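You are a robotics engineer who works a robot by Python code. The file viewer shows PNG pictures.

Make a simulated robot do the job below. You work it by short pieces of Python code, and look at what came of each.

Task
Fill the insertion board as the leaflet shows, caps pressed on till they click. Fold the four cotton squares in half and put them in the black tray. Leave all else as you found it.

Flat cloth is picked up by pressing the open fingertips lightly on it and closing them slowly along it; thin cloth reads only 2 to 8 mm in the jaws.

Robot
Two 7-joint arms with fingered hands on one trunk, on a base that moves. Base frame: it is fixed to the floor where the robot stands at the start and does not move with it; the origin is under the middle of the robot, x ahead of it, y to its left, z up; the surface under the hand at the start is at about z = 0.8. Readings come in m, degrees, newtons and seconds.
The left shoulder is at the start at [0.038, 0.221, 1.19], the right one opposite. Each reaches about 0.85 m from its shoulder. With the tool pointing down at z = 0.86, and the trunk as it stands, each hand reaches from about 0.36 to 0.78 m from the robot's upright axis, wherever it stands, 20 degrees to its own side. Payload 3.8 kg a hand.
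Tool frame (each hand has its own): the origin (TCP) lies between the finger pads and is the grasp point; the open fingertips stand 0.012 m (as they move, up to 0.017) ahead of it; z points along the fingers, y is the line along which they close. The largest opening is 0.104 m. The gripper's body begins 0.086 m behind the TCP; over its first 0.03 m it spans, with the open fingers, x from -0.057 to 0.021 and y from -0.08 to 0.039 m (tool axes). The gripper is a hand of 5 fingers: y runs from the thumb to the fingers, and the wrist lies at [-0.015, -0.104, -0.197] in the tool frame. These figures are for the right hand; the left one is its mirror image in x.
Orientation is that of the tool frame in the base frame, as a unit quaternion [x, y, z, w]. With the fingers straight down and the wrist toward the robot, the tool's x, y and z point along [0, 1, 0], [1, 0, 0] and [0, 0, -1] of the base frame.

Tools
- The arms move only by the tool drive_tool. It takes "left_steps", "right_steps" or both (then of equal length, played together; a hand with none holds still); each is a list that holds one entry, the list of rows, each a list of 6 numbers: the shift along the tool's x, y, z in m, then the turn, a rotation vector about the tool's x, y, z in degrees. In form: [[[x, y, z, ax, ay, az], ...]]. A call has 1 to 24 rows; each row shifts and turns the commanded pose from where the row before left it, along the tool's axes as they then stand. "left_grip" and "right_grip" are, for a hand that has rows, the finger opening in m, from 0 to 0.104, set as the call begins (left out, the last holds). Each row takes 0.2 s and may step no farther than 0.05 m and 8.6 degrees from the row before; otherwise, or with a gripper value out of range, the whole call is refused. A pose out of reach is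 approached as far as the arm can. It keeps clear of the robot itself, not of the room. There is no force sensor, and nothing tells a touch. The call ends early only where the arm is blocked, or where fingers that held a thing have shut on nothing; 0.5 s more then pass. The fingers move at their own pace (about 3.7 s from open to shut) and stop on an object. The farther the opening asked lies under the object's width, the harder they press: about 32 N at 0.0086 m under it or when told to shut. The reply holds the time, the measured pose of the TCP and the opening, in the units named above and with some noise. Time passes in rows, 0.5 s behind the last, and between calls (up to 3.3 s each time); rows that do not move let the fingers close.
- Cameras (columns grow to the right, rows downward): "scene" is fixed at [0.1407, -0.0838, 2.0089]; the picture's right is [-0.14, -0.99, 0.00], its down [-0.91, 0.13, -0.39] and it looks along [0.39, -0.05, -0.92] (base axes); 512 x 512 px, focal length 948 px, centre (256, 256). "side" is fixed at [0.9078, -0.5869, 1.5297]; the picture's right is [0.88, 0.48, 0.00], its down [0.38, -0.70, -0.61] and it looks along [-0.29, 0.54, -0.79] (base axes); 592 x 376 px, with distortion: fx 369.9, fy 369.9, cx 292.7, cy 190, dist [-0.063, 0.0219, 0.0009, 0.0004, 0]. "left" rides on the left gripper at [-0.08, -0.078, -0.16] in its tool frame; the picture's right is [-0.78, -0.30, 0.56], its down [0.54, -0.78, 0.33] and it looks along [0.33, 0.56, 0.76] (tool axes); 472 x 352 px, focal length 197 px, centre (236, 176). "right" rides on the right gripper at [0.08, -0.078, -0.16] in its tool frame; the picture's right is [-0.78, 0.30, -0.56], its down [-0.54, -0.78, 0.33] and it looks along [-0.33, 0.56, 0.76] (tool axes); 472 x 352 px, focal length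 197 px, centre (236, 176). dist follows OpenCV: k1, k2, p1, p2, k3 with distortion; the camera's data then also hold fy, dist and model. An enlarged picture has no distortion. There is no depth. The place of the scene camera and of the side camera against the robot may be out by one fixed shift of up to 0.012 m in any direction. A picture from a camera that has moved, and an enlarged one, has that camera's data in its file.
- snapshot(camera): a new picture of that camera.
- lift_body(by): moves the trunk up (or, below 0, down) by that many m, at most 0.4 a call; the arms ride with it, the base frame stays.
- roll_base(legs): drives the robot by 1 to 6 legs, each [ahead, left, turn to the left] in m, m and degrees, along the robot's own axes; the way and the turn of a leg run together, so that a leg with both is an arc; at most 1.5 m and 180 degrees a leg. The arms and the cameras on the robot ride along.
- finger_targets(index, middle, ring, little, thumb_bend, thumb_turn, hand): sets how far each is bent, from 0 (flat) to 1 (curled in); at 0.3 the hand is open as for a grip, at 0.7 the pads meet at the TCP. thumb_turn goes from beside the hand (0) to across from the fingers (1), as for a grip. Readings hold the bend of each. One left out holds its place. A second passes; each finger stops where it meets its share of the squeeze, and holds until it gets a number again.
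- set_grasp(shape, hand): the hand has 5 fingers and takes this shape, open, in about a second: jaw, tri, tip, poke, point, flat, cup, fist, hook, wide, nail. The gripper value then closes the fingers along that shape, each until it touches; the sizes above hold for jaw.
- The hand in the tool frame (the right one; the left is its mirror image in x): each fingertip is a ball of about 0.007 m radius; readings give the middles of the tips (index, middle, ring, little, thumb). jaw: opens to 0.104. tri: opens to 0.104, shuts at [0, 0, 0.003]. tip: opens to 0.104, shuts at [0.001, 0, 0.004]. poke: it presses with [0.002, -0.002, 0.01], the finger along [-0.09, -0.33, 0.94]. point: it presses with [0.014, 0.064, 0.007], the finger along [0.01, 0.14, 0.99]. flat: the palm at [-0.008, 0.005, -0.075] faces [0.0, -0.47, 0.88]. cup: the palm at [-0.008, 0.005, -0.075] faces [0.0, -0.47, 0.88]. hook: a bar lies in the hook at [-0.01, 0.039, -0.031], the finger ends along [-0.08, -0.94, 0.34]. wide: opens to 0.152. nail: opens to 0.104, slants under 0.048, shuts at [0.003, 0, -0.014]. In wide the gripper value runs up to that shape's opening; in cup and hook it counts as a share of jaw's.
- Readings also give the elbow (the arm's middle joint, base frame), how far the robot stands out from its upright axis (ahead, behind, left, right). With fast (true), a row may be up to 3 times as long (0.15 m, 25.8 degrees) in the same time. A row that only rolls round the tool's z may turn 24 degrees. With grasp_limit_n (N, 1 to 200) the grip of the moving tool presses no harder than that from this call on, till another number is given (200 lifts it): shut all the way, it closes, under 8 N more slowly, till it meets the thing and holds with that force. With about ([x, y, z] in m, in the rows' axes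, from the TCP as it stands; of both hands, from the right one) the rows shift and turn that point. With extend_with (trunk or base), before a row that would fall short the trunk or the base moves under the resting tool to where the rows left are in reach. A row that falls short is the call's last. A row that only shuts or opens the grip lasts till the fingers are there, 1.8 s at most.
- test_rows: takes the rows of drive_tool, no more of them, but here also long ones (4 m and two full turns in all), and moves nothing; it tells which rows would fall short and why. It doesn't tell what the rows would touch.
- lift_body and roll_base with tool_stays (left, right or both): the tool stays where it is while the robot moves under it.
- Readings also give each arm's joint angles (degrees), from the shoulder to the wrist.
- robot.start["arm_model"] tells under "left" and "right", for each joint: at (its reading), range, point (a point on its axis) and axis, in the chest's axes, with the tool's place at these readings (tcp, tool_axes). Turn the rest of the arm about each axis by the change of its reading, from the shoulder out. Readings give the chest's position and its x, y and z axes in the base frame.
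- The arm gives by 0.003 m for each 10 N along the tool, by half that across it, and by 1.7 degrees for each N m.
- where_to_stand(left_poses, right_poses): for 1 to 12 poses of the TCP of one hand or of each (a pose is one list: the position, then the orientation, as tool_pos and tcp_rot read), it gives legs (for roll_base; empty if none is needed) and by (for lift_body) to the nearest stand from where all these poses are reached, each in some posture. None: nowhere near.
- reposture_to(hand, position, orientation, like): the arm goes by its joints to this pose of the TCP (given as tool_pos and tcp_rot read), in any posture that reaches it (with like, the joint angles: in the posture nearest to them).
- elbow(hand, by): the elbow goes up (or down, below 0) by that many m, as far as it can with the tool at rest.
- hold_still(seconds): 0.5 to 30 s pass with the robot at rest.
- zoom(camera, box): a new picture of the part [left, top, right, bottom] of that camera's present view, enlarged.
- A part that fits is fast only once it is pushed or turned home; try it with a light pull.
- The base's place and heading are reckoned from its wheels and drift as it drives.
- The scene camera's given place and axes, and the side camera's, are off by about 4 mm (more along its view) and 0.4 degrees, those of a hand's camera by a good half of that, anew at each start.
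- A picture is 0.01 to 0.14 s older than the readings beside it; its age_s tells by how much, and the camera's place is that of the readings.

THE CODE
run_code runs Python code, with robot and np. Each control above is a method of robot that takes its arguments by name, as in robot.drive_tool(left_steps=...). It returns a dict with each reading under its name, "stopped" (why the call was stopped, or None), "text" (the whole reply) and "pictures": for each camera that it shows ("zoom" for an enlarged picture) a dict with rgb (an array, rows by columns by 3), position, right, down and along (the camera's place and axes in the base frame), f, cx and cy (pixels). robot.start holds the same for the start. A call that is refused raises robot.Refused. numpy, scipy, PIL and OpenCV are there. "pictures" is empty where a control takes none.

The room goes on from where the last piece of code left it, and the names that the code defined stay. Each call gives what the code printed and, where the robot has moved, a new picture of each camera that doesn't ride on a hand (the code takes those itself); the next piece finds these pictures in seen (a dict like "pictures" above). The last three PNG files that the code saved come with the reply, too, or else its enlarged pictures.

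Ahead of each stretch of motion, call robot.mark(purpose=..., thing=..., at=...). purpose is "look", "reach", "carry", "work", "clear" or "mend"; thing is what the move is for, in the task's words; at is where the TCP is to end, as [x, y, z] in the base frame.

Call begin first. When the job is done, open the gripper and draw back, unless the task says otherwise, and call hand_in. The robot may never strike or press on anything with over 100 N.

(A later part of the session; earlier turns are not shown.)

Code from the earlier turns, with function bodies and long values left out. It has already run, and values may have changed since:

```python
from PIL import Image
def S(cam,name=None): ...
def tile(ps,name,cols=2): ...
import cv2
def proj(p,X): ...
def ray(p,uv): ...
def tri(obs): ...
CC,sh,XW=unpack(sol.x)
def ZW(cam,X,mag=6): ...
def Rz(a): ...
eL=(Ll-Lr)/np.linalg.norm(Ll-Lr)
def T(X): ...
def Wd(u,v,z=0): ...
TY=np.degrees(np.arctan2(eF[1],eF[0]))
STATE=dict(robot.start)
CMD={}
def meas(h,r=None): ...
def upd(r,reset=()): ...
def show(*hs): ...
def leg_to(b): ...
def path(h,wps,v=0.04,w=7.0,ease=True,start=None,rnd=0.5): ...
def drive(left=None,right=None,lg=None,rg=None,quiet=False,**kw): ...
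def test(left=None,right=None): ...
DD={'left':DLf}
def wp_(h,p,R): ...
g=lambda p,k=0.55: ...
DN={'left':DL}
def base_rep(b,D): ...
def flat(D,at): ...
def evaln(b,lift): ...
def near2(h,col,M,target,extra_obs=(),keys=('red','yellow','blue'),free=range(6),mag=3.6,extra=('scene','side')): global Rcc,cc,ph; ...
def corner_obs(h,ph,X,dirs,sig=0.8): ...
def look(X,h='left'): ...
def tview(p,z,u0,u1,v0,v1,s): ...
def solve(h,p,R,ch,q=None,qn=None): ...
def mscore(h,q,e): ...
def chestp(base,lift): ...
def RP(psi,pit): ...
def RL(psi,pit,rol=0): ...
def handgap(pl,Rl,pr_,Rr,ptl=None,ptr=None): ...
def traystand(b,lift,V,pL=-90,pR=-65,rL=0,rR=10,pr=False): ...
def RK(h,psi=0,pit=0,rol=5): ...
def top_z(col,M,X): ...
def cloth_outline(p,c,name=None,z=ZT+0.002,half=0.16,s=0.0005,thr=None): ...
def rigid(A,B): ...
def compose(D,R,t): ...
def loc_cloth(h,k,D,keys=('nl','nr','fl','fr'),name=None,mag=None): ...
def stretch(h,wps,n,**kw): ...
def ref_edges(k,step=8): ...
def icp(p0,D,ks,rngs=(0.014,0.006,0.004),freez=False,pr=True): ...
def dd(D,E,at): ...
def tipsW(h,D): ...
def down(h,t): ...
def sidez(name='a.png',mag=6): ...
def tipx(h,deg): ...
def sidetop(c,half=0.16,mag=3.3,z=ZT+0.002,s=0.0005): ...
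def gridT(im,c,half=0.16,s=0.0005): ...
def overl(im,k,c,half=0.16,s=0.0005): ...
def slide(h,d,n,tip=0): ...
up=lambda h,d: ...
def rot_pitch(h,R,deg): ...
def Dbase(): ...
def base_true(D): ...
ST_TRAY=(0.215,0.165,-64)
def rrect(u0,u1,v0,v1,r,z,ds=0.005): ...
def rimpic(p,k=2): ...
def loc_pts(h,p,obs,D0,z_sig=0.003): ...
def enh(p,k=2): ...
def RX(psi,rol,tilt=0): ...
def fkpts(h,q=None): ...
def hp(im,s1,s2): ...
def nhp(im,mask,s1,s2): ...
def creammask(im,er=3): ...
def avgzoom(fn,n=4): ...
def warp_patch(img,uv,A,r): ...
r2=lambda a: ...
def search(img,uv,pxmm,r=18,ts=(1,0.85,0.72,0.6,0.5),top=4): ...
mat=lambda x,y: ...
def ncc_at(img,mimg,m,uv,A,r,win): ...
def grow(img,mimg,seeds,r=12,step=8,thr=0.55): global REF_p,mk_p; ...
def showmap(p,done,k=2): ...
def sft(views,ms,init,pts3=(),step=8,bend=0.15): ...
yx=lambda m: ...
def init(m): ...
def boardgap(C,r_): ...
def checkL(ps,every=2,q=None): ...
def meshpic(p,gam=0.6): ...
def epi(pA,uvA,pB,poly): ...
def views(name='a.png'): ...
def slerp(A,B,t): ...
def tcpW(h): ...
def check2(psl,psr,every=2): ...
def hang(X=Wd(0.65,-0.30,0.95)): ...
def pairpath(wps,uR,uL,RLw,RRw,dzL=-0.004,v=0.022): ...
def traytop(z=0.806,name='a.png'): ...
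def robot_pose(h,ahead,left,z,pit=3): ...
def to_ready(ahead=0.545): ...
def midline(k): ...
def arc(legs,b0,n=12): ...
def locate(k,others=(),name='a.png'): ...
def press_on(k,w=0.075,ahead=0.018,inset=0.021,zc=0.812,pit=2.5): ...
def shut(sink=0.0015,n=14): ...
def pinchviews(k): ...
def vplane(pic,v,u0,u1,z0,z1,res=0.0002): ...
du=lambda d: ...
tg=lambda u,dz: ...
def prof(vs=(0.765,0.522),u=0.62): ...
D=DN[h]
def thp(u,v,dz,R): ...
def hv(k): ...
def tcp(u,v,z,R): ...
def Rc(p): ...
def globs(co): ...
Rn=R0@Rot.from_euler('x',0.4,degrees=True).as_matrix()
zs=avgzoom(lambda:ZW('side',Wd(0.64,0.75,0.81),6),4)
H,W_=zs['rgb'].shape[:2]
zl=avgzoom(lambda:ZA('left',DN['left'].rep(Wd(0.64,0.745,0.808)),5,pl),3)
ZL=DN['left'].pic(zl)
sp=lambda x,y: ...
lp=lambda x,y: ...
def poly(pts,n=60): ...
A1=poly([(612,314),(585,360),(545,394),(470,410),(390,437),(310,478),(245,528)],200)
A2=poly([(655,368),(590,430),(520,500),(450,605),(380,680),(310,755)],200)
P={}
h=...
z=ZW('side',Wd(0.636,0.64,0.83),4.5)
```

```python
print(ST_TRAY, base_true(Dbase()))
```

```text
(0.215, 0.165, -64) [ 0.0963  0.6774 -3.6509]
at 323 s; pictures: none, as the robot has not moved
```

```python
def layout(uR,uL,v0,z,stand=ST_TRAY):
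    "true poses now, that become the tray poses after the roll"
    b=base_true(Dbase()); Q=Rz(b[2]-stand[2]); o={}
    for h,u,R,dz in(('left',uL,RL(-88,14,-5),-0.004),('right',uR,RL(-78,14,12),0)):
        X=Q@(Wd(u,v0,z+dz)-Wd(stand[0],stand[1],0))+Wd(b[0],b[1],0); o[h]=(X,Q@R)
    return o
def sweep(o,legs,n=10):
    b0=base_true(Dbase()); b=np.array(b0,float)
    for a,l,t in legs:
        for _ in range(n):
            th=np.radians(b[2]+t/n/2); b+=[(a*np.cos(th)-l*np.sin(th))/n,(a*np.sin(th)+l*np.cos(th))/n,t/n]
            print(b.round(3),[T(Rz(b[2]-b0[2])@(o[h][0]-Wd(b0[0],b0[1],0))+Wd(b[0],b[1],0))[:2].round(3) for h in o])
tr={h:DN[h].W(meas(h)[0]) for h in('left','right')}; print([T(x).round(4) for x in tr.values()],np.linalg.norm(tr['left']-tr['right']))
O=layout(0.557,0.744,-0.365,1.01)
Db=Dbase(); tgt=base_rep(np.r_[Wd(*ST_TRAY[:2])[:2],ST_TRAY[2]+TY],Db); LEG=leg_to(tgt); print(tgt,LEG,arc([LEG],base_true(Db)))
sweep(O,[LEG])
Wp={h:[(CMD[h][0]+[0,0,0.085],CMD[h][1]),wp_(h,*O[h])] for h in O}
n=max(len(path(h,Wp[h],v=0.028,w=5)) for h in O); PL,PR=stretch('left',Wp['left'],n),stretch('right',Wp['right'],n); print(n)
check2(PL,PR,1); test(left=PL,right=PR)
```

```text
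[array([0.639 , 0.7246, 0.865 ]), array([0.6325, 0.5391, 0.8649])] 0.18567164171049239
[np.float64(0.22735209217073366), np.float64(0.1399333326740154), np.float64(-74.04912747223878)] [0.4021767579237892, -0.3767942954733683, -60.34912747223878] (array([  0.215,   0.165, -64.   ]), 'knee gap 0.026')
[ 0.132  0.635 -9.686] [array([0.871, 0.756]), array([0.762, 0.604])]
[  0.163   0.59  -15.721] [array([0.91 , 0.632]), array([0.786, 0.492])]
[  0.189   0.541 -21.756] [array([0.937, 0.504]), array([0.798, 0.379])]
[  0.21    0.49  -27.791] [array([0.949, 0.375]), array([0.799, 0.264])]
[  0.225   0.437 -33.825] [array([0.949, 0.245]), array([0.787, 0.151])]
[  0.234   0.383 -39.86 ] [array([0.934, 0.116]), array([0.763, 0.039])]
[  0.238   0.328 -45.895] [array([ 0.906, -0.012]), array([ 0.728, -0.07 ])]
[  0.236   0.273 -51.93 ] [array([ 0.864, -0.135]), array([ 0.682, -0.174])]
[  0.228   0.218 -57.965] [array([ 0.81 , -0.253]), array([ 0.624, -0.273])]
[  0.215   0.165 -64.   ] [array([ 0.744, -0.365]), array([ 0.557, -0.365])]
13
0 l [0.638 0.726 0.88 ] e0.000 m38 q2 39 brd 0.49 r [0.632 0.54  0.878] e0.000 m37 q2 44 brd 0.25  gap -0.005 dist 0.187
1 l [0.638 0.726 0.906] e0.000 m37 q2 39 brd 0.50 r [0.632 0.54  0.901] e0.000 m36 q2 44 brd 0.25  gap -0.004 dist 0.187
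2 l [0.642 0.729 0.932] e0.000 m35 q2 40 brd 0.51 r [0.633 0.542 0.924] e0.000 m35 q2 44 brd 0.26  gap -0.001 dist 0.188
3 l [0.655 0.74  0.951] e0.000 m37 q2 41 brd 0.53 r [0.638 0.551 0.945] e0.000 m35 q2 42 brd 0.26  gap 0.003 dist 0.189
4 l [0.673 0.755 0.961] e0.000 m39 q2 43 brd 0.56 r [0.647 0.567 0.958] e0.000 m37 q2 39 brd 0.25  gap 0.007 dist 0.189
5 l [0.693 0.771 0.967] e0.000 m42 q2 45 brd 0.58 r [0.658 0.587 0.966] e0.000 m35 q2 34 brd 0.25  gap 0.010 dist 0.188
6 l [0.712 0.787 0.973] e0.000 m46 q2 46 brd 0.60 r [0.668 0.606 0.972] e0.000 m33 q2 30 brd 0.26  gap 0.013 dist 0.186
7 l [0.732 0.803 0.979] e0.000 m51 q2 46 brd 0.62 r [0.679 0.626 0.979] e0.000 m32 q2 26 brd 0.26  gap 0.017 dist 0.185
8 l [0.751 0.819 0.985] e0.000 m56 q2 46 brd 0.64 r [0.69  0.645 0.986] e0.000 m31 q2 21 brd 0.27  gap 0.021 dist 0.185
9 l [0.771 0.835 0.991] e0.000 m60 q2 46 brd 0.66 r [0.7   0.665 0.993] e0.000 m30 q2 17 brd 0.28  gap 0.025 dist 0.185
10 l [0.79  0.852 0.997] e0.000 m62 q2 44 brd 0.68 r [0.711 0.684 1.   ] e0.000 m30 q2 12 brd 0.30  gap 0.030 dist 0.185
11 l [0.81  0.868 1.003] e0.000 m63 q2 42 brd 0.70 r [0.721 0.704 1.007] e0.000 m30 q2 8 brd 0.31  gap 0.035 dist 0.186
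12 l [0.819 0.875 1.006] e0.000 m62 q2 41 brd 0.71 r [0.726 0.712 1.01 ] e0.000 m28 q2 5 brd 0.32  gap 0.038 dist 0.187
every row is in reach
left fingertips at the last pose, as now bent (base frame): [[0.941, 0.731, 1.001], [0.961, 0.739, 1.004], [0.95, 0.774, 1.064], [0.956, 0.785, 1.067], [0.946, 0.742, 1.002]]
right fingertips at the last pose, as now bent (base frame): [[0.839, 0.587, 1.004], [0.826, 0.573, 1.002], [0.788, 0.565, 1.061], [0.78, 0.555, 1.064], [0.822, 0.588, 1.002]]
at 323 s; pictures: scene, side
```

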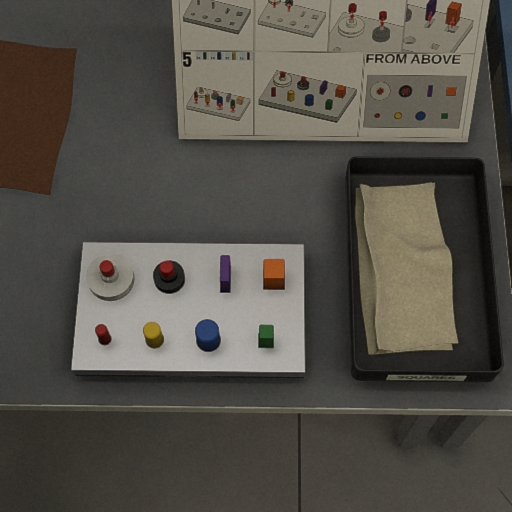

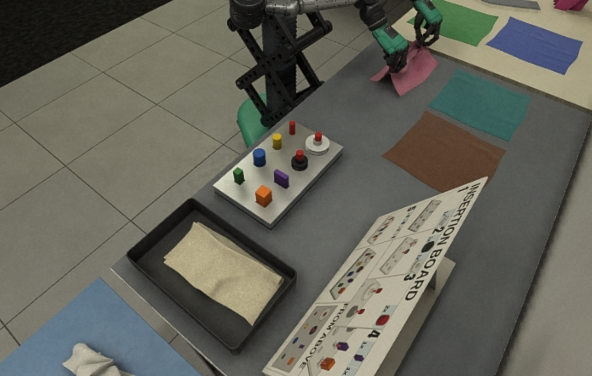

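```python
print({k:T(v).round(3) for k,v in XW.items()})
def legs_via(bs):
    "bs: true table stands"
    Db=Dbase(); b=base_true(Db); out=[]
    for t in bs:
        d=Rz(-b[2])[:2,:2]@(np.array(t[:2])-b[:2]); th=np.radians(t[2]-b[2])
        if abs(th)>1e-4: d=np.linalg.solve(np.array([[np.sin(th),-(1-np.cos(th))],[1-np.cos(th),np.sin(th)]])/th,d)
        out.append([float(d[0]),float(d[1]),float(t[2]-b[2])]); b=np.array(t,float)
    return out
O=layout(0.557,0.744,-0.33,1.01)
LEG=legs_via([(0.185,0.43,-54),ST_TRAY]); print(LEG,arc(LEG,base_true(Dbase()))); sweep(O,LEG,6)
```

```text
{'cream_fr': array([0.748, 0.242, 0.8  ]), 'brown_fr': array([1.019, 0.234, 0.8  ]), 'brown_nr': array([0.767, 0.249, 0.801]), 'bw': array([1.071, 0.129, 0.825]), 'leaf_l': array([0.859, 0.07 , 0.804]), 'leaf_r': array([ 0.859, -0.352,  0.804]), 'pin1': array([0.627, 0.148, 0.869]), 'pin2': array([0.627, 0.07 , 0.869]), 'b_fl': array([0.681, 0.19 , 0.829]), 'b_fr': array([ 0.682, -0.11 ,  0.829]), 'b_nl': array([0.501, 0.19 , 0.829]), 'capA': array([1.06 , 0.303, 0.816]), 'red': array([0.543, 0.15 , 0.829]), 'yellow': array([0.543, 0.085, 0.829]), 'blue': array([0.543, 0.014, 0.829]), 'green': array([ 0.543, -0.061,  0.829]), 'purple': array([ 0.63 , -0.005,  0.829]), 'orange': array([ 0.63 , -0.07 ,  0.829])}
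[[0.2034719566506134, -0.17972921437522082, -50.349127472238784], [0.2429086687755571, -0.11091078956495597, -10.0]] (array([  0.215,   0.165, -64.   ]), 'knee gap 0.063')
[  0.126   0.643 -12.042] [array([0.842, 0.755]), array([0.726, 0.607])]
[  0.15    0.605 -20.434] [array([0.874, 0.611]), array([0.739, 0.482])]
[  0.168   0.564 -28.825] [array([0.886, 0.464]), array([0.733, 0.356])]
[  0.18    0.52  -37.217] [array([0.876, 0.316]), array([0.709, 0.232])]
[  0.186   0.475 -45.608] [array([0.844, 0.172]), array([0.667, 0.113])]
[  0.185   0.43  -54.   ] [array([0.792, 0.034]), array([0.608, 0.002])]
[  0.193   0.386 -55.667] [array([ 0.788, -0.027]), array([ 0.603, -0.054])]
[  0.2     0.342 -57.333] [array([ 0.783, -0.088]), array([ 0.597, -0.11 ])]
[  0.206   0.298 -59.   ] [array([ 0.776, -0.149]), array([ 0.59 , -0.165])]
[  0.21    0.254 -60.667] [array([ 0.767, -0.21 ]), array([ 0.58 , -0.221])]
[  0.213   0.209 -62.333] [array([ 0.756, -0.27 ]), array([ 0.57 , -0.276])]
[  0.215   0.165 -64.   ] [array([ 0.744, -0.33 ]), array([ 0.557, -0.33 ])]
at 323 s; pictures: none, as the robot has not moved
```

```python
def keep(PL,PR,d1=None):
    tl=lambda h,p:DD[h].W(p); d0=np.linalg.norm(tl('left',CMD['left'][0])-tl('right',CMD['right'][0])); dE=np.linalg.norm(tl('left',PL[-1][0])-tl('right',PR[-1][0])) if d1 is None else d1
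    A,B=[],[]
    for i,((a,Ra),(b,Rb)) in enumerate(zip(PL,PR)):
        v=tl('left',a)-tl('right',b); d=np.linalg.norm(v); s=(d0+(dE-d0)*min(1,(i+1)/max(1,len(PL)*0.5))-d)/2*v/d
        A.append((a+s,Ra)); B.append((b-s,Rb))
    return A,B
O=layout(0.558,0.743,-0.33,1.01)
Wp={h:[(CMD[h][0]+[0,0,0.095],CMD[h][1]),wp_(h,*O[h])] for h in O}
n=max(len(path(h,Wp[h],v=0.026,w=5)) for h in O); PL,PR=keep(stretch('left',Wp['left'],n),stretch('right',Wp['right'],n))
robot.mark(purpose='work',thing='pink cotton square',at=PL[-1][0].round(3).tolist())
drive(left=PL,right=PR)
print(STATE['left_fingertips'],STATE['right_fingertips'])
_=hang((DN['left'].W(meas('left')[0])+DN['right'].W(meas('right')[0]))/2-[0,0,0.05])
```

```text
left pos [0.9195 0.7594 1.0042] T [0.7891 0.8941 1.0042] yaw -36.1 z [ 0.137 -0.22  -0.966] cmd-meas mm [-0.7  1.2 -0.9] deg [ 0.1  0.2 -0.2] open 0.0 q [68.3, 47.8, -49.6, 74.1, 77.4, -52.5, -6.2]
right pos [0.7982 0.608  1.0046] T [0.6931 0.7256 1.0046] yaw -30.7 z [ 0.312  0.002 -0.95 ] cmd-meas mm [ 0.4 -0.1 -0.9] deg [-0.1 -0.2  0.1] open 0.0 q [78.9, 4.7, -75.4, 83.0, 18.9, -89.9, 88.1]
t 326.6 base [0.1999, 0.6652, -13.7] chest [0.198, 0.6649, 1.1924] [0.0957, -0.0235, 0.9951] [-0.263, 0.193]
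[[-0.0092, -0.0024, 0.0025], [0.0085, 0.0103, 0.0011], [0.0251, -0.0041, -0.0658], [0.0373, -0.0053, -0.0692], [0.0024, -0.0018, 0.0013]] [[0.0091, 0.0096, 0.0051], [-0.0092, 0.0042, 0.0029], [-0.0249, -0.0054, -0.0648], [-0.0368, -0.0061, -0.0702], [0.0026, -0.0031, 0.0015]]
at 327 s; pictures: scene, side, a.png, b.png
```

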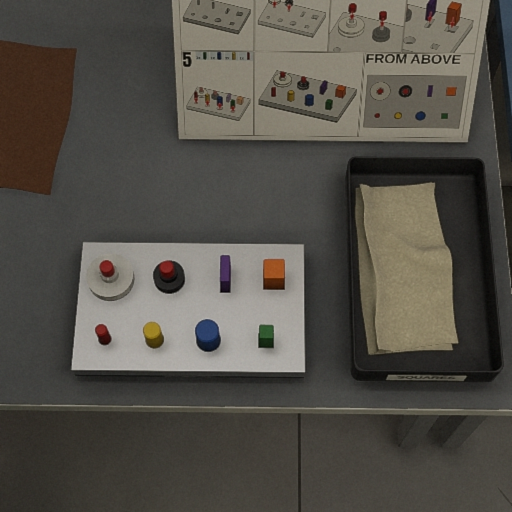

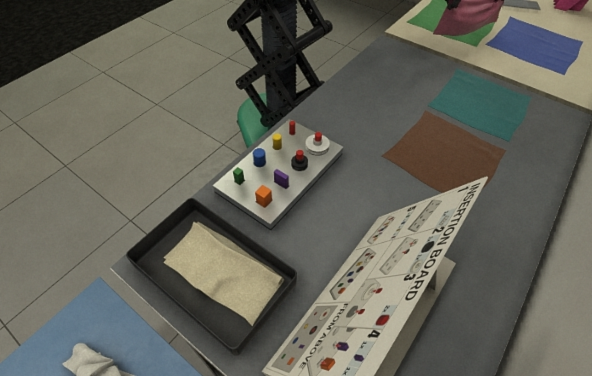

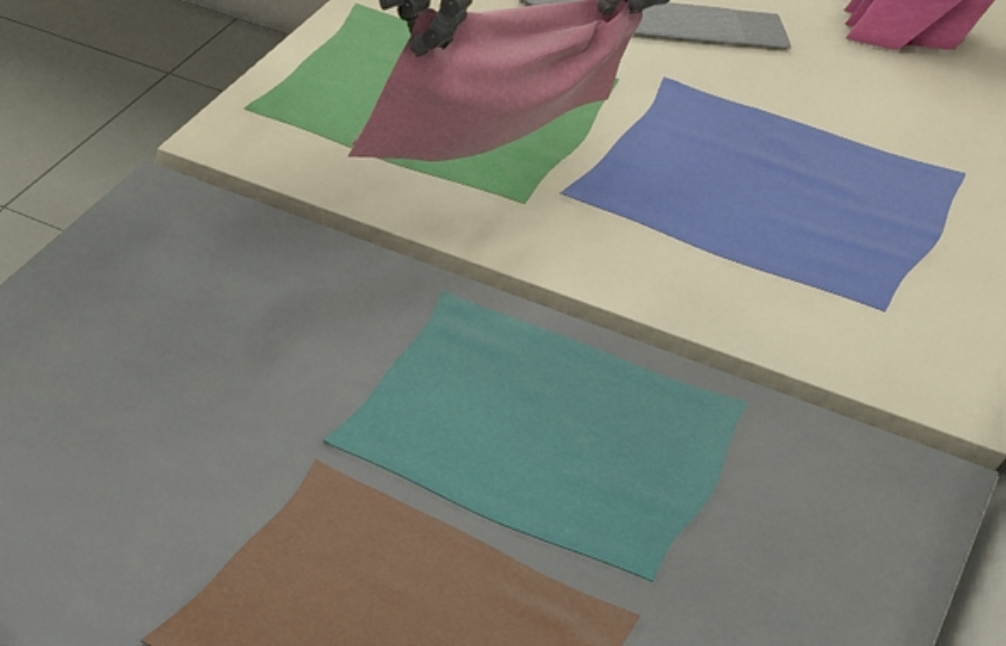

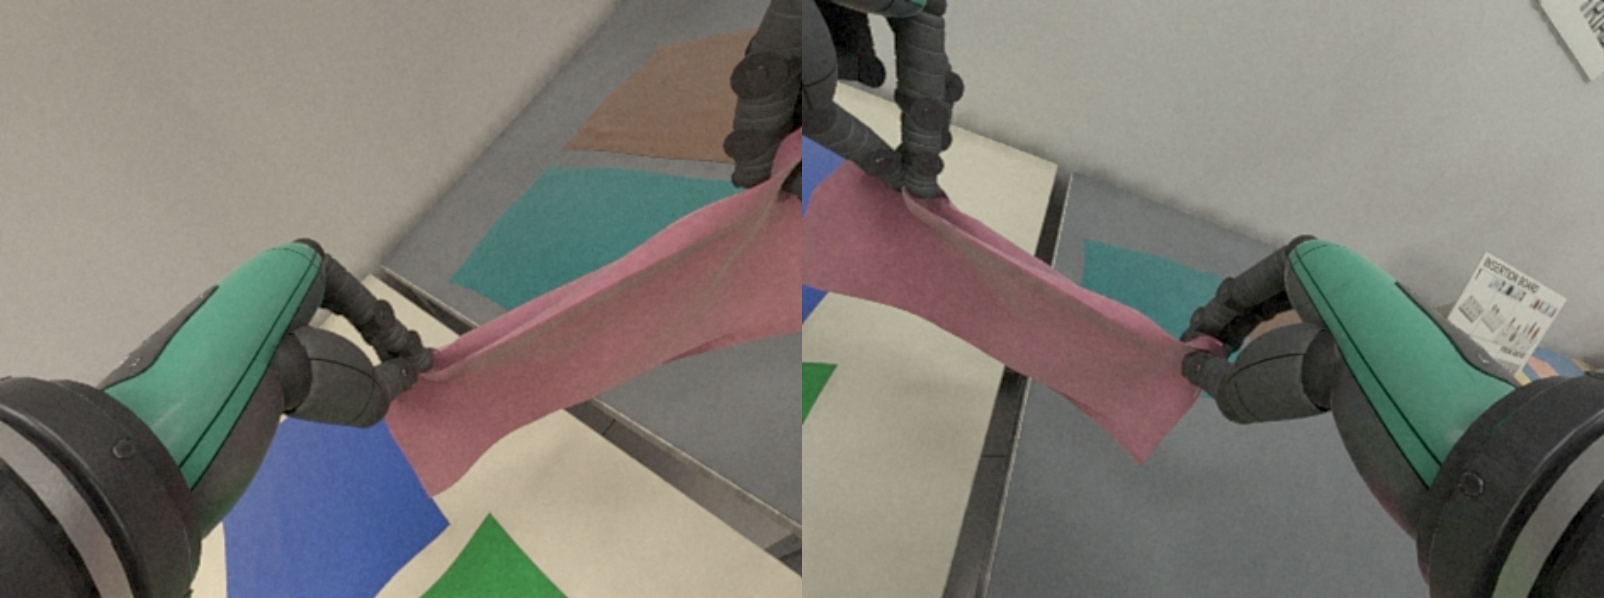

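```python
LEG=legs_via([(0.185,0.43,-54),ST_TRAY])
Db0=Dbase(); b0=base_true(Db0)
robot.mark(purpose='carry',thing='pink cotton square',at=Wd(0.743,-0.33,1.006).round(3).tolist())
r=upd(robot.roll_base(legs=LEG),reset=('left','right')); show()
print(STATE['left_fingertips'],STATE['right_fingertips'], base_true(Db0))
z,pl,pr_=hang()
```

```text
left pos [ 0.6478 -0.4486  1.003 ] T [ 0.7101 -0.3415  1.003 ] yaw -97.3 z [-0.127 -0.224 -0.966] cmd-meas mm [0. 0. 0.] deg [0. 0. 0.] open 0.0 q [68.2, 47.9, -49.7, 74.2, 77.2, -52.4, -6.0]
right pos [ 0.4562 -0.4145  1.004 ] T [ 0.5155 -0.3379  1.004 ] yaw -92.0 z [ 0.154 -0.273 -0.949] cmd-meas mm [0. 0. 0.] deg [0. 0. 0.] open 0.0 q [78.9, 4.9, -75.4, 83.2, 18.8, -89.8, 88.1]
t 332.4 base [0.2214, 0.1395, -75.3] chest [0.219, 0.1393, 1.1924] [0.0251, -0.0961, 0.9951] [-0.264, 0.192]
[[-0.0076, -0.0029, 0.0029], [0.0102, 0.0103, 0.0011], [0.0251, -0.0041, -0.0658], [0.0373, -0.0053, -0.0692], [0.0024, -0.0018, 0.0013]] [[0.0097, 0.0084, 0.0045], [-0.009, 0.0045, 0.0027], [-0.0249, -0.0054, -0.0648], [-0.0368, -0.0061, -0.0702], [0.0026, -0.0031, 0.0015]] [  0.2092   0.1635 -65.2509]
at 333 s; pictures: scene, side, a.png, b.png
```

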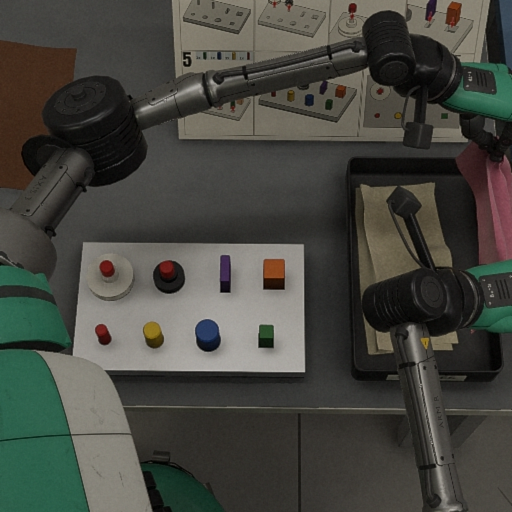

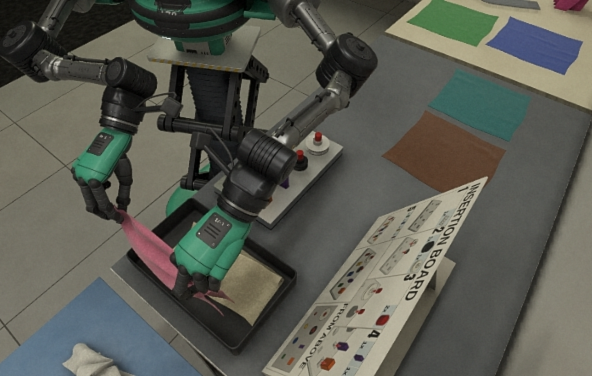

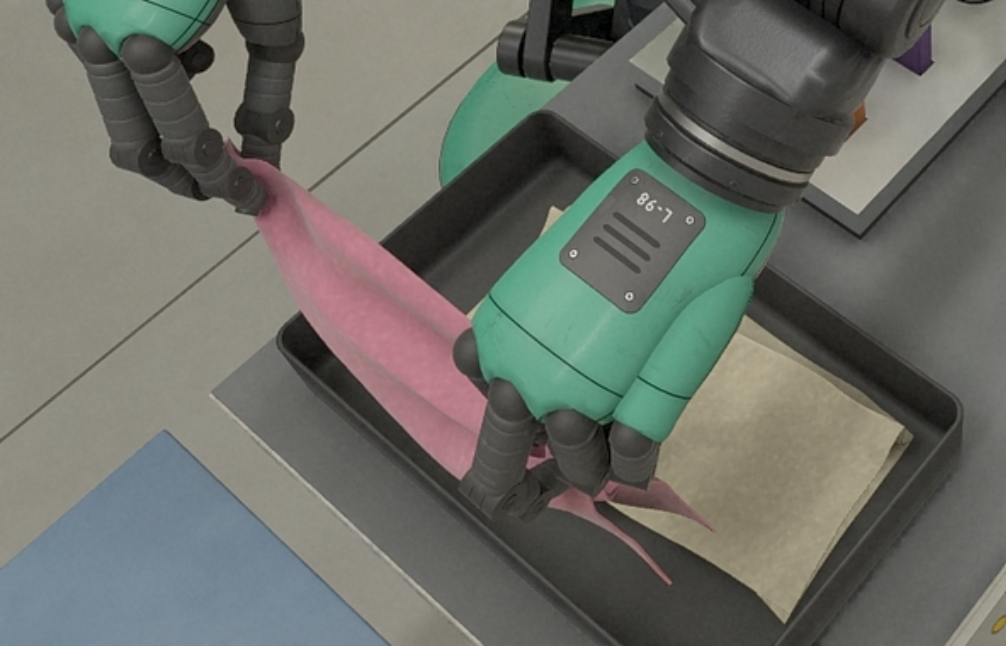

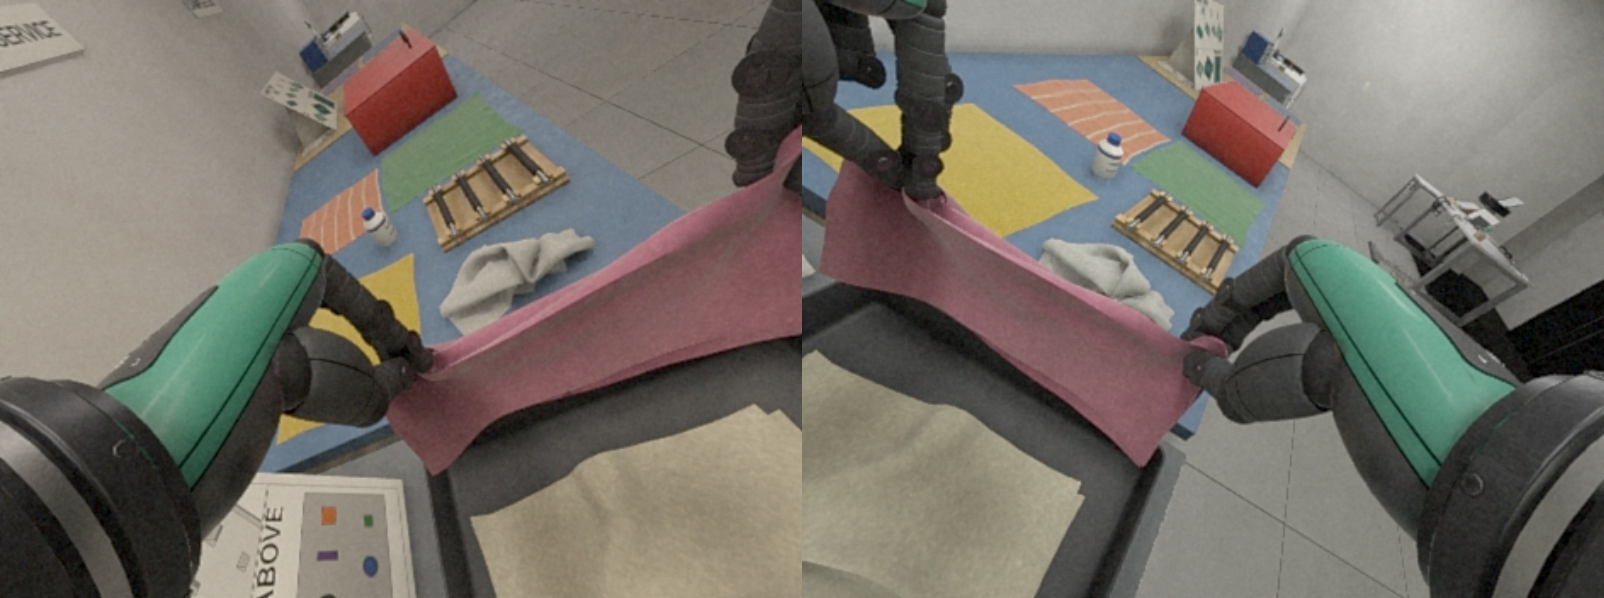

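```python
CRM={'fr':Wd(0.7915,-0.300,0.806),'nr_top':Wd(0.5515,-0.3165,0.8065),'nr_bot':Wd(0.542,-0.308,0.805)}
pl=avgzoom(lambda:S('left'),3); pr_=avgzoom(lambda:S('right'),3)
s_=lambda x,y:(x/1.7,y/1.7)
D0={h:flat(DN[h],meas(h)[0]) for h in('left','right')}
DL=loc_pts('left',pl,[(CRM['fr'],s_(472,517),1),(CRM['nr_top'],s_(752,405),1),(CRM['nr_bot'],s_(778,411),1),(XW['leaf_r'],s_(404,478),1)],D0['left'])
DR=loc_pts('right',pr_,[(CRM['fr'],s_(15,350),1),(CRM['nr_top'],s_(277,481),1),(CRM['nr_bot'],s_(282,495),1)],D0['right'])
for h,E in(('left',DL),('right',DR)): print(h,T(E.W(meas(h)[0])).round(4), base_true(E).round(3))
tile([rimpic(dict(DL.pic(pl),rgb=pl['rgb'])),rimpic(dict(DR.pic(pr_),rgb=pr_['rgb']))],'a.png',2)
# fingertips in the side view
z=ZW('side',Wd(0.65,-0.34,0.97),2.6); im=cv2.resize(g(z,0.7),None,fx=2,fy=2)
for h,E in(('left',DL),('right',DR)):
    for X in tipsW(h,E)[[0,1,4]]:
        u,v=proj(z,X)[0]*2; rr=0.007*z['f']/np.linalg.norm(X-z['position'])*2; cv2.circle(im,(int(u),int(v)),int(rr),(0,255,255),1)
Image.fromarray(im).save('b.png')
```

```text
left [2.  7.2 0.8] [0.   0.   0.66] res [-0.3 -0.5  0.4 -0.2 -0.2  0.1  0.   0.6]
right [3.5 2.4 0.8] [-0.03 -0.04  0.35] res [-0.1 -0.1  0.7 -0.3 -0.5  0.3]
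left [ 0.7303 -0.3381  1.0065] [  0.204   0.162 -64.759]
right [ 0.5446 -0.3337  1.0111] [  0.212   0.168 -64.729]
at 333 s; pictures: a.png, b.png
```

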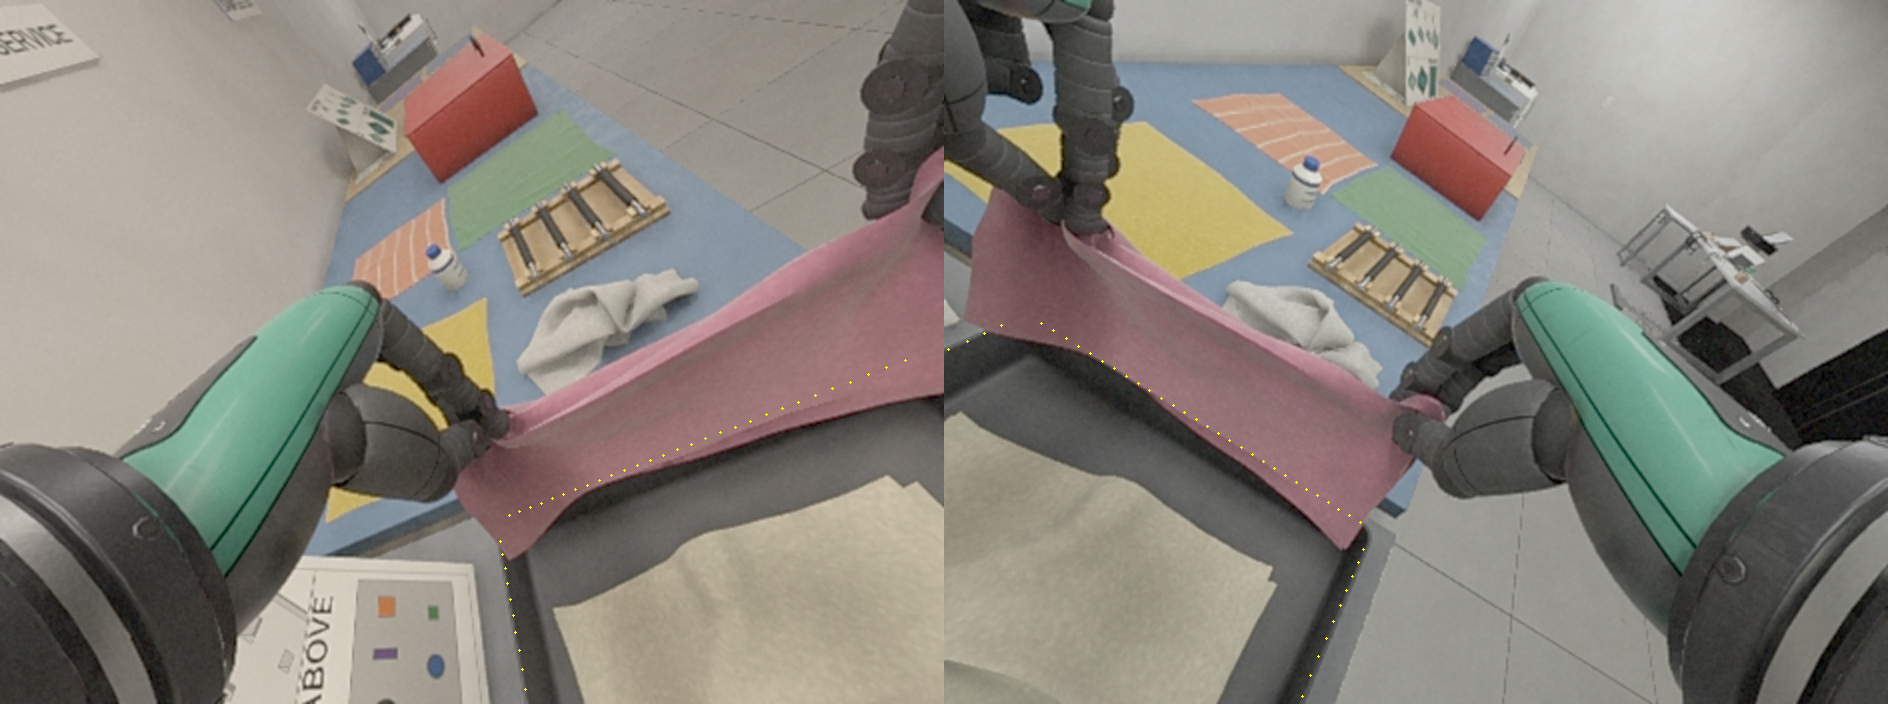

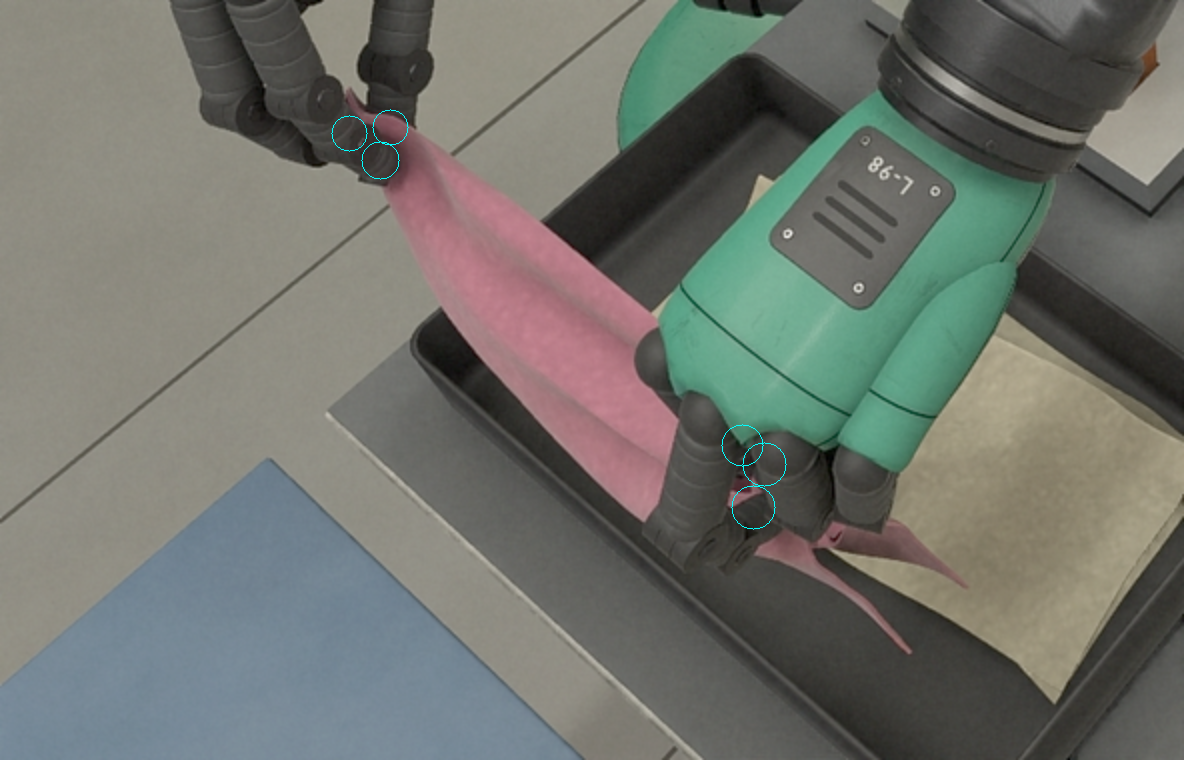

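```python
DD['left']=DN['left']=DL; DD['right']=DN['right']=DR
PLc,PRc=DL.pic(pl),DR.pic(pr_)
X,er=tri([(z,(968/2,588/2)),(PLc,(512/2,557/2)),(PRc,(22/2,318/2))]); print('far corner thumb layer',T(X).round(3),np.round(er,4))
sc=ZW('scene',Wd(0.65,-0.30,0.95),2.2)
Image.fromarray(cv2.resize(g(sc,0.7),None,fx=2,fy=2)).save('a.png')
for nm,(pp,uv) in {'nearR':(PRc,(404/2,547/2)),'far2':(z,(910/2,652/2))}.items():
    d=ray(pp,uv); print(nm,[T(pp['position']+d*(zz-pp['position'][2])/d[2]).round(3) for zz in(0.94,0.93,0.92,0.91,0.90)])
```

```text
far corner thumb layer [ 0.772 -0.309  0.912] [0.0007 0.0016 0.0012]
nearR [array([ 0.531, -0.3  ,  0.94 ]), array([ 0.529, -0.304,  0.93 ]), array([ 0.527, -0.309,  0.92 ]), array([ 0.525, -0.313,  0.91 ]), array([ 0.523, -0.317,  0.9  ])]
far2 [array([ 0.783, -0.34 ,  0.94 ]), array([ 0.779, -0.339,  0.93 ]), array([ 0.776, -0.337,  0.92 ]), array([ 0.772, -0.336,  0.91 ]), array([ 0.769, -0.334,  0.9  ])]
at 333 s; pictures: a.png
```

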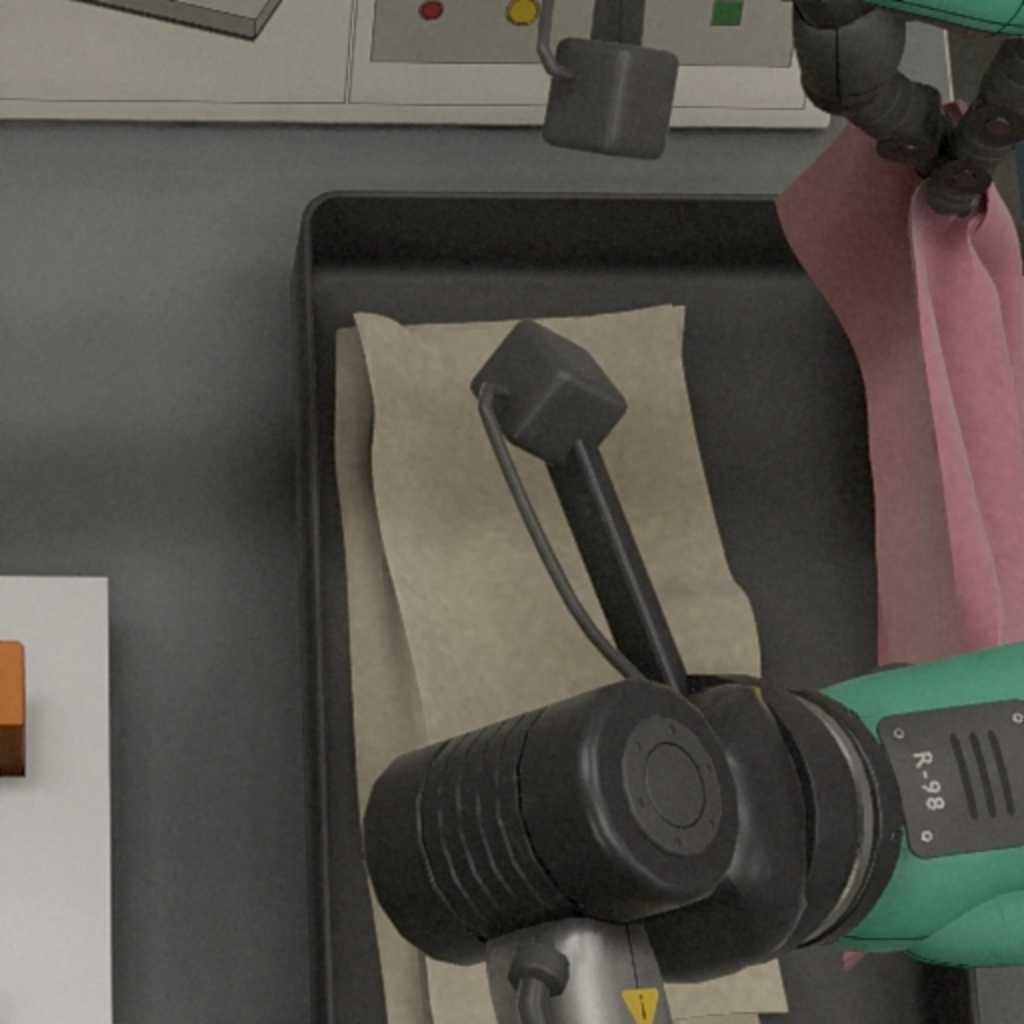

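```python
WP=[(-0.398,0.985),(-0.398,0.924),(-0.325,0.896),(-0.272,0.866),(-0.243,0.847)]
PL,PR=keep(*pairpath(WP,0.555,0.7405,RL(-88,14,-5),RL(-78,14,12)))
print(len(PL)); check2(PL,PR,3); t=test(left=PL[:24],right=PR[:24])
if 'every row is in reach' in t:
    robot.mark(purpose='carry',thing='pink cotton square',at=PL[-1][0].round(3).tolist())
    drive(left=PL,right=PR)
    z,pl,pr_=hang(Wd(0.65,-0.28,0.85)); traytop(0.812,'c.png')
```

```text
15
0 l [ 0.732 -0.349  1.002] e0.000 m63 q2 45 brd 0.19 r [ 0.547 -0.345  1.007] e0.000 m27 q2 5 brd 0.24  gap 0.037 dist 0.186
3 l [ 0.74  -0.396  0.966] e0.000 m49 q2 34 brd 0.18 r [ 0.555 -0.395  0.973] e0.000 m26 q2 3 brd 0.25  gap 0.037 dist 0.186
6 l [ 0.74  -0.378  0.913] e0.000 m52 q2 36 brd 0.16 r [ 0.555 -0.379  0.918] e0.000 m26 q2 3 brd 0.19  gap 0.036 dist 0.186
9 l [ 0.74  -0.321  0.889] e0.000 m68 q2 47 brd 0.15 r [ 0.555 -0.322  0.894] e0.000 m25 q2 2 brd 0.14  gap 0.036 dist 0.186
12 l [ 0.74  -0.268  0.859] e0.000 m64 q2 56 brd 0.12 r [ 0.555 -0.268  0.863] e0.000 m23 q2 0 brd 0.09  gap 0.036 dist 0.186
14 l [ 0.74  -0.243  0.843] e0.000 m61 q2 60 brd 0.10 r [ 0.555 -0.243  0.847] e0.000 m22 q2 -1 brd 0.07  gap 0.036 dist 0.186
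every row is in reach
left fingertips at the last pose, as now bent (base frame): [[0.667, -0.353, 0.838], [0.683, -0.368, 0.84], [0.708, -0.342, 0.9], [0.721, -0.342, 0.903], [0.678, -0.355, 0.838]]
right fingertips at the last pose, as now bent (base frame): [[0.492, -0.336, 0.841], [0.474, -0.332, 0.838], [0.449, -0.304, 0.897], [0.436, -0.302, 0.9], [0.485, -0.324, 0.839]]
left pos [ 0.675  -0.3565  0.8399] T [ 0.7225 -0.2463  0.8399] yaw -97.6 z [-0.125 -0.224 -0.967] cmd-meas mm [ 0.2 -0.5 -0.4] deg [0.1 0.2 0.3] open 0.0 q [41.8, 59.6, -46.8, 83.2, 84.7, -32.2, -16.5]
right pos [ 0.4837 -0.3264  0.8409] T [ 0.5289 -0.2466  0.8409] yaw -91.2 z [ 0.154 -0.272 -0.95 ] cmd-meas mm [-0.8 -0.7 -1. ] deg [-0.1  0.  -0.2] open 0.0 q [63.1, -1.3, -88.1, 79.7, 3.9, -86.7, 102.6]
t 336.7 base [0.2214, 0.1397, -75.3] chest [0.2191, 0.1401, 1.1916] [0.0254, -0.0957, 0.9951] [-0.264, 0.192]
at 337 s; pictures: scene, side, a.png, b.png, c.png
```

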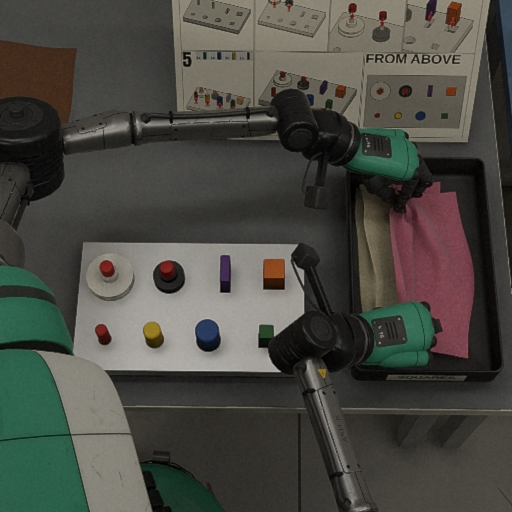

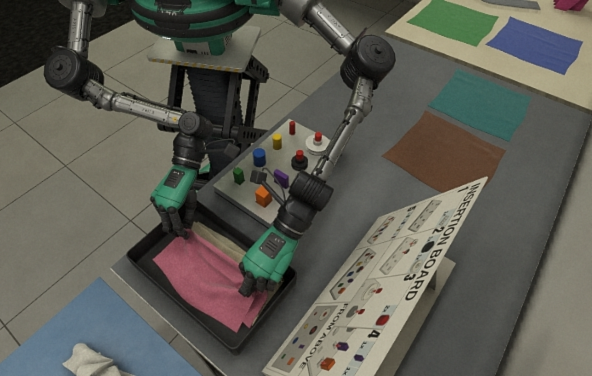

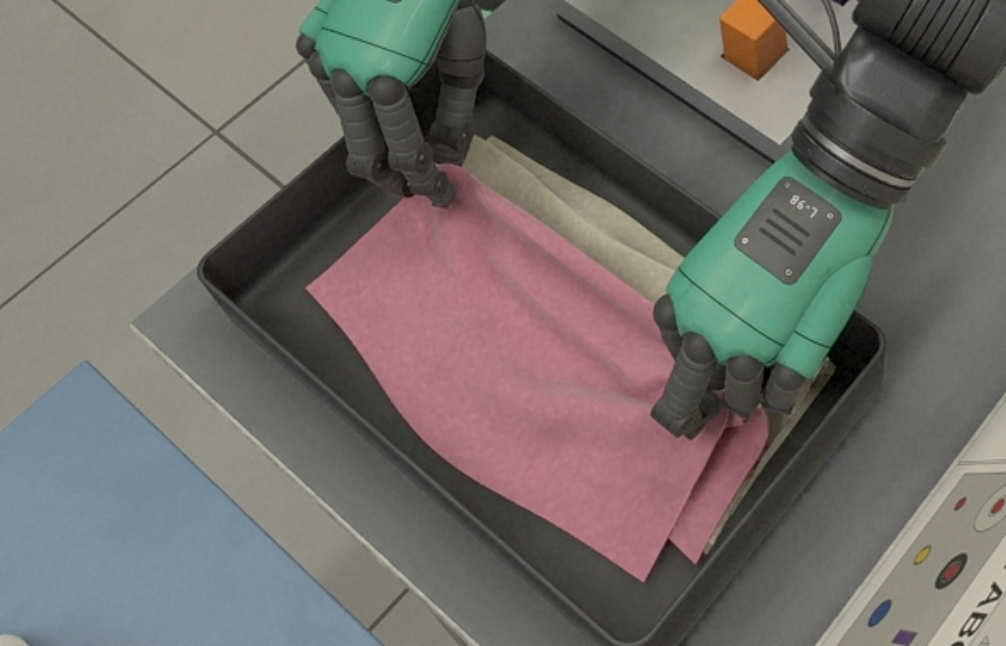

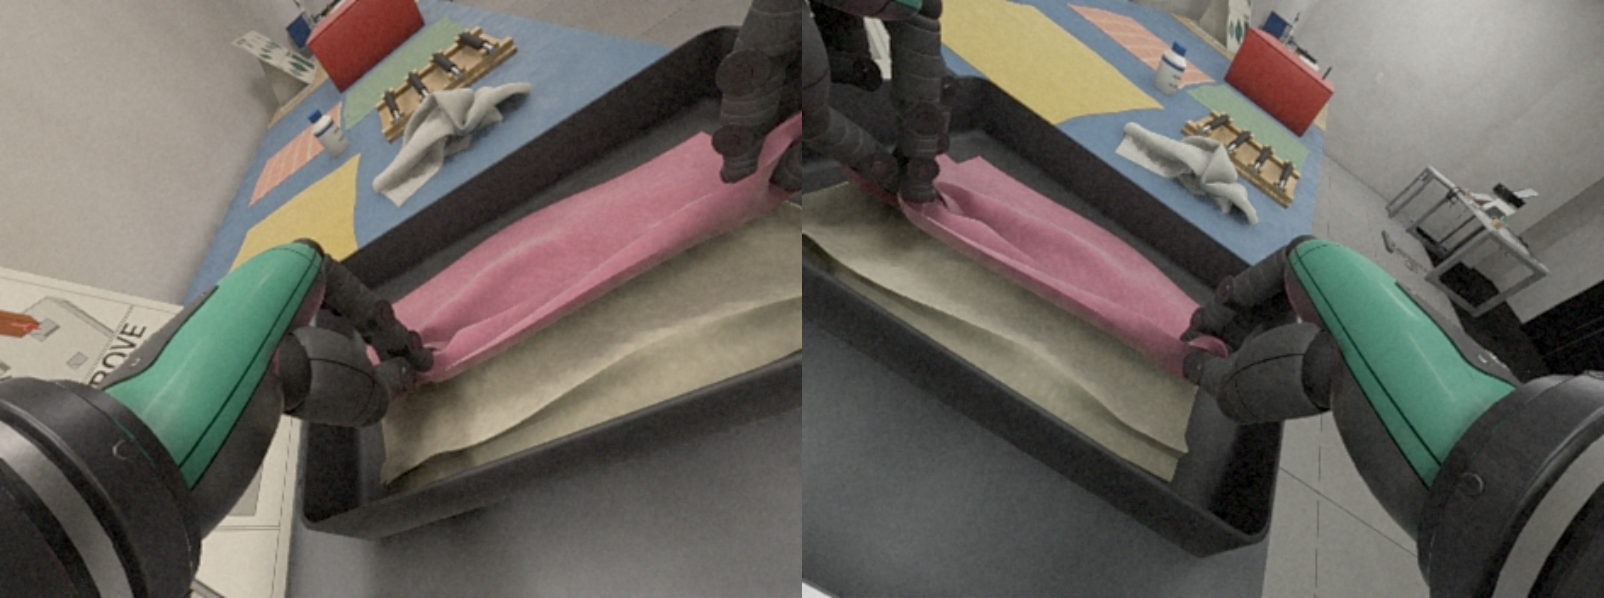

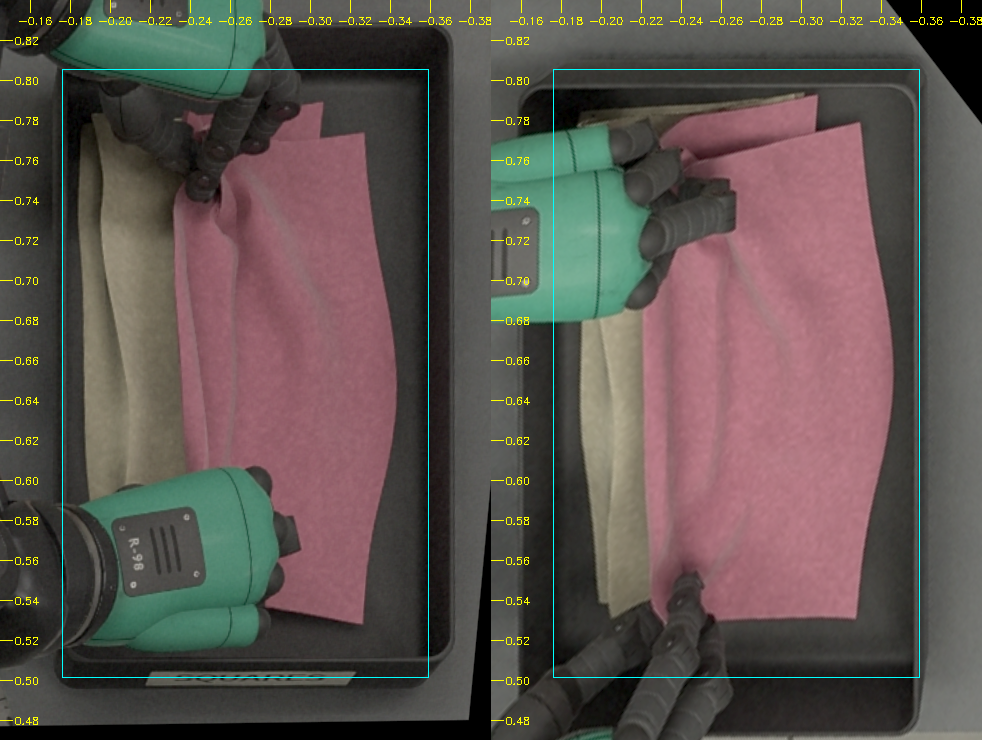

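```python
a=[wp_('left',Wd(0.742,-0.226,0.839),RL(-88,14,-5))]; b=[wp_('right',Wd(0.556,-0.231,0.845),RL(-78,14,12))]
PL=[(CMD['left'][0]+(a[0][0]-CMD['left'][0])*k,a[0][1]) for k in(0.35,0.75,1)]; PR=[(CMD['right'][0]+(b[0][0]-CMD['right'][0])*k,b[0][1]) for k in(0.35,0.75,1)]
check2(PL,PR,3)
robot.mark(purpose='carry',thing='pink cotton square',at=PL[-1][0].round(3).tolist())
drive(left=PL,right=PR)
z,pl,pr_=hang(Wd(0.65,-0.28,0.85)); traytop(0.812,'c.png')
```

```text
0 l [ 0.741 -0.237  0.842] e0.000 m60 q2 60 brd 0.10 r [ 0.555 -0.239  0.846] e0.000 m21 q2 -2 brd 0.06  gap 0.036 dist 0.186
2 l [ 0.742 -0.226  0.839] e0.000 m59 q2 62 brd 0.09 r [ 0.556 -0.231  0.845] e0.000 m21 q2 -2 brd 0.06  gap 0.036 dist 0.186
left pos [ 0.679  -0.3405  0.8359] T [ 0.724  -0.2299  0.8359] yaw -97.5 z [-0.127 -0.223 -0.966] cmd-meas mm [ 0.8 -0.  -0.4] deg [0.1 0.1 0.3] open 0.0 q [39.0, 62.4, -46.1, 85.6, 86.6, -30.5, -17.4]
right pos [ 0.4869 -0.3144  0.8386] T [ 0.5302 -0.2342  0.8386] yaw -91.2 z [ 0.154 -0.272 -0.95 ] cmd-meas mm [-0.8 -1.1 -0.7] deg [-0.1  0.  -0.2] open 0.0 q [62.3, -2.2, -88.6, 80.2, 3.2, -87.9, 103.3]
t 337.8 base [0.2214, 0.1397, -75.3] chest [0.2191, 0.1401, 1.1916] [0.0254, -0.0957, 0.9951] [-0.264, 0.192]
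at 338 s; pictures: scene, side, a.png, b.png, c.png
```

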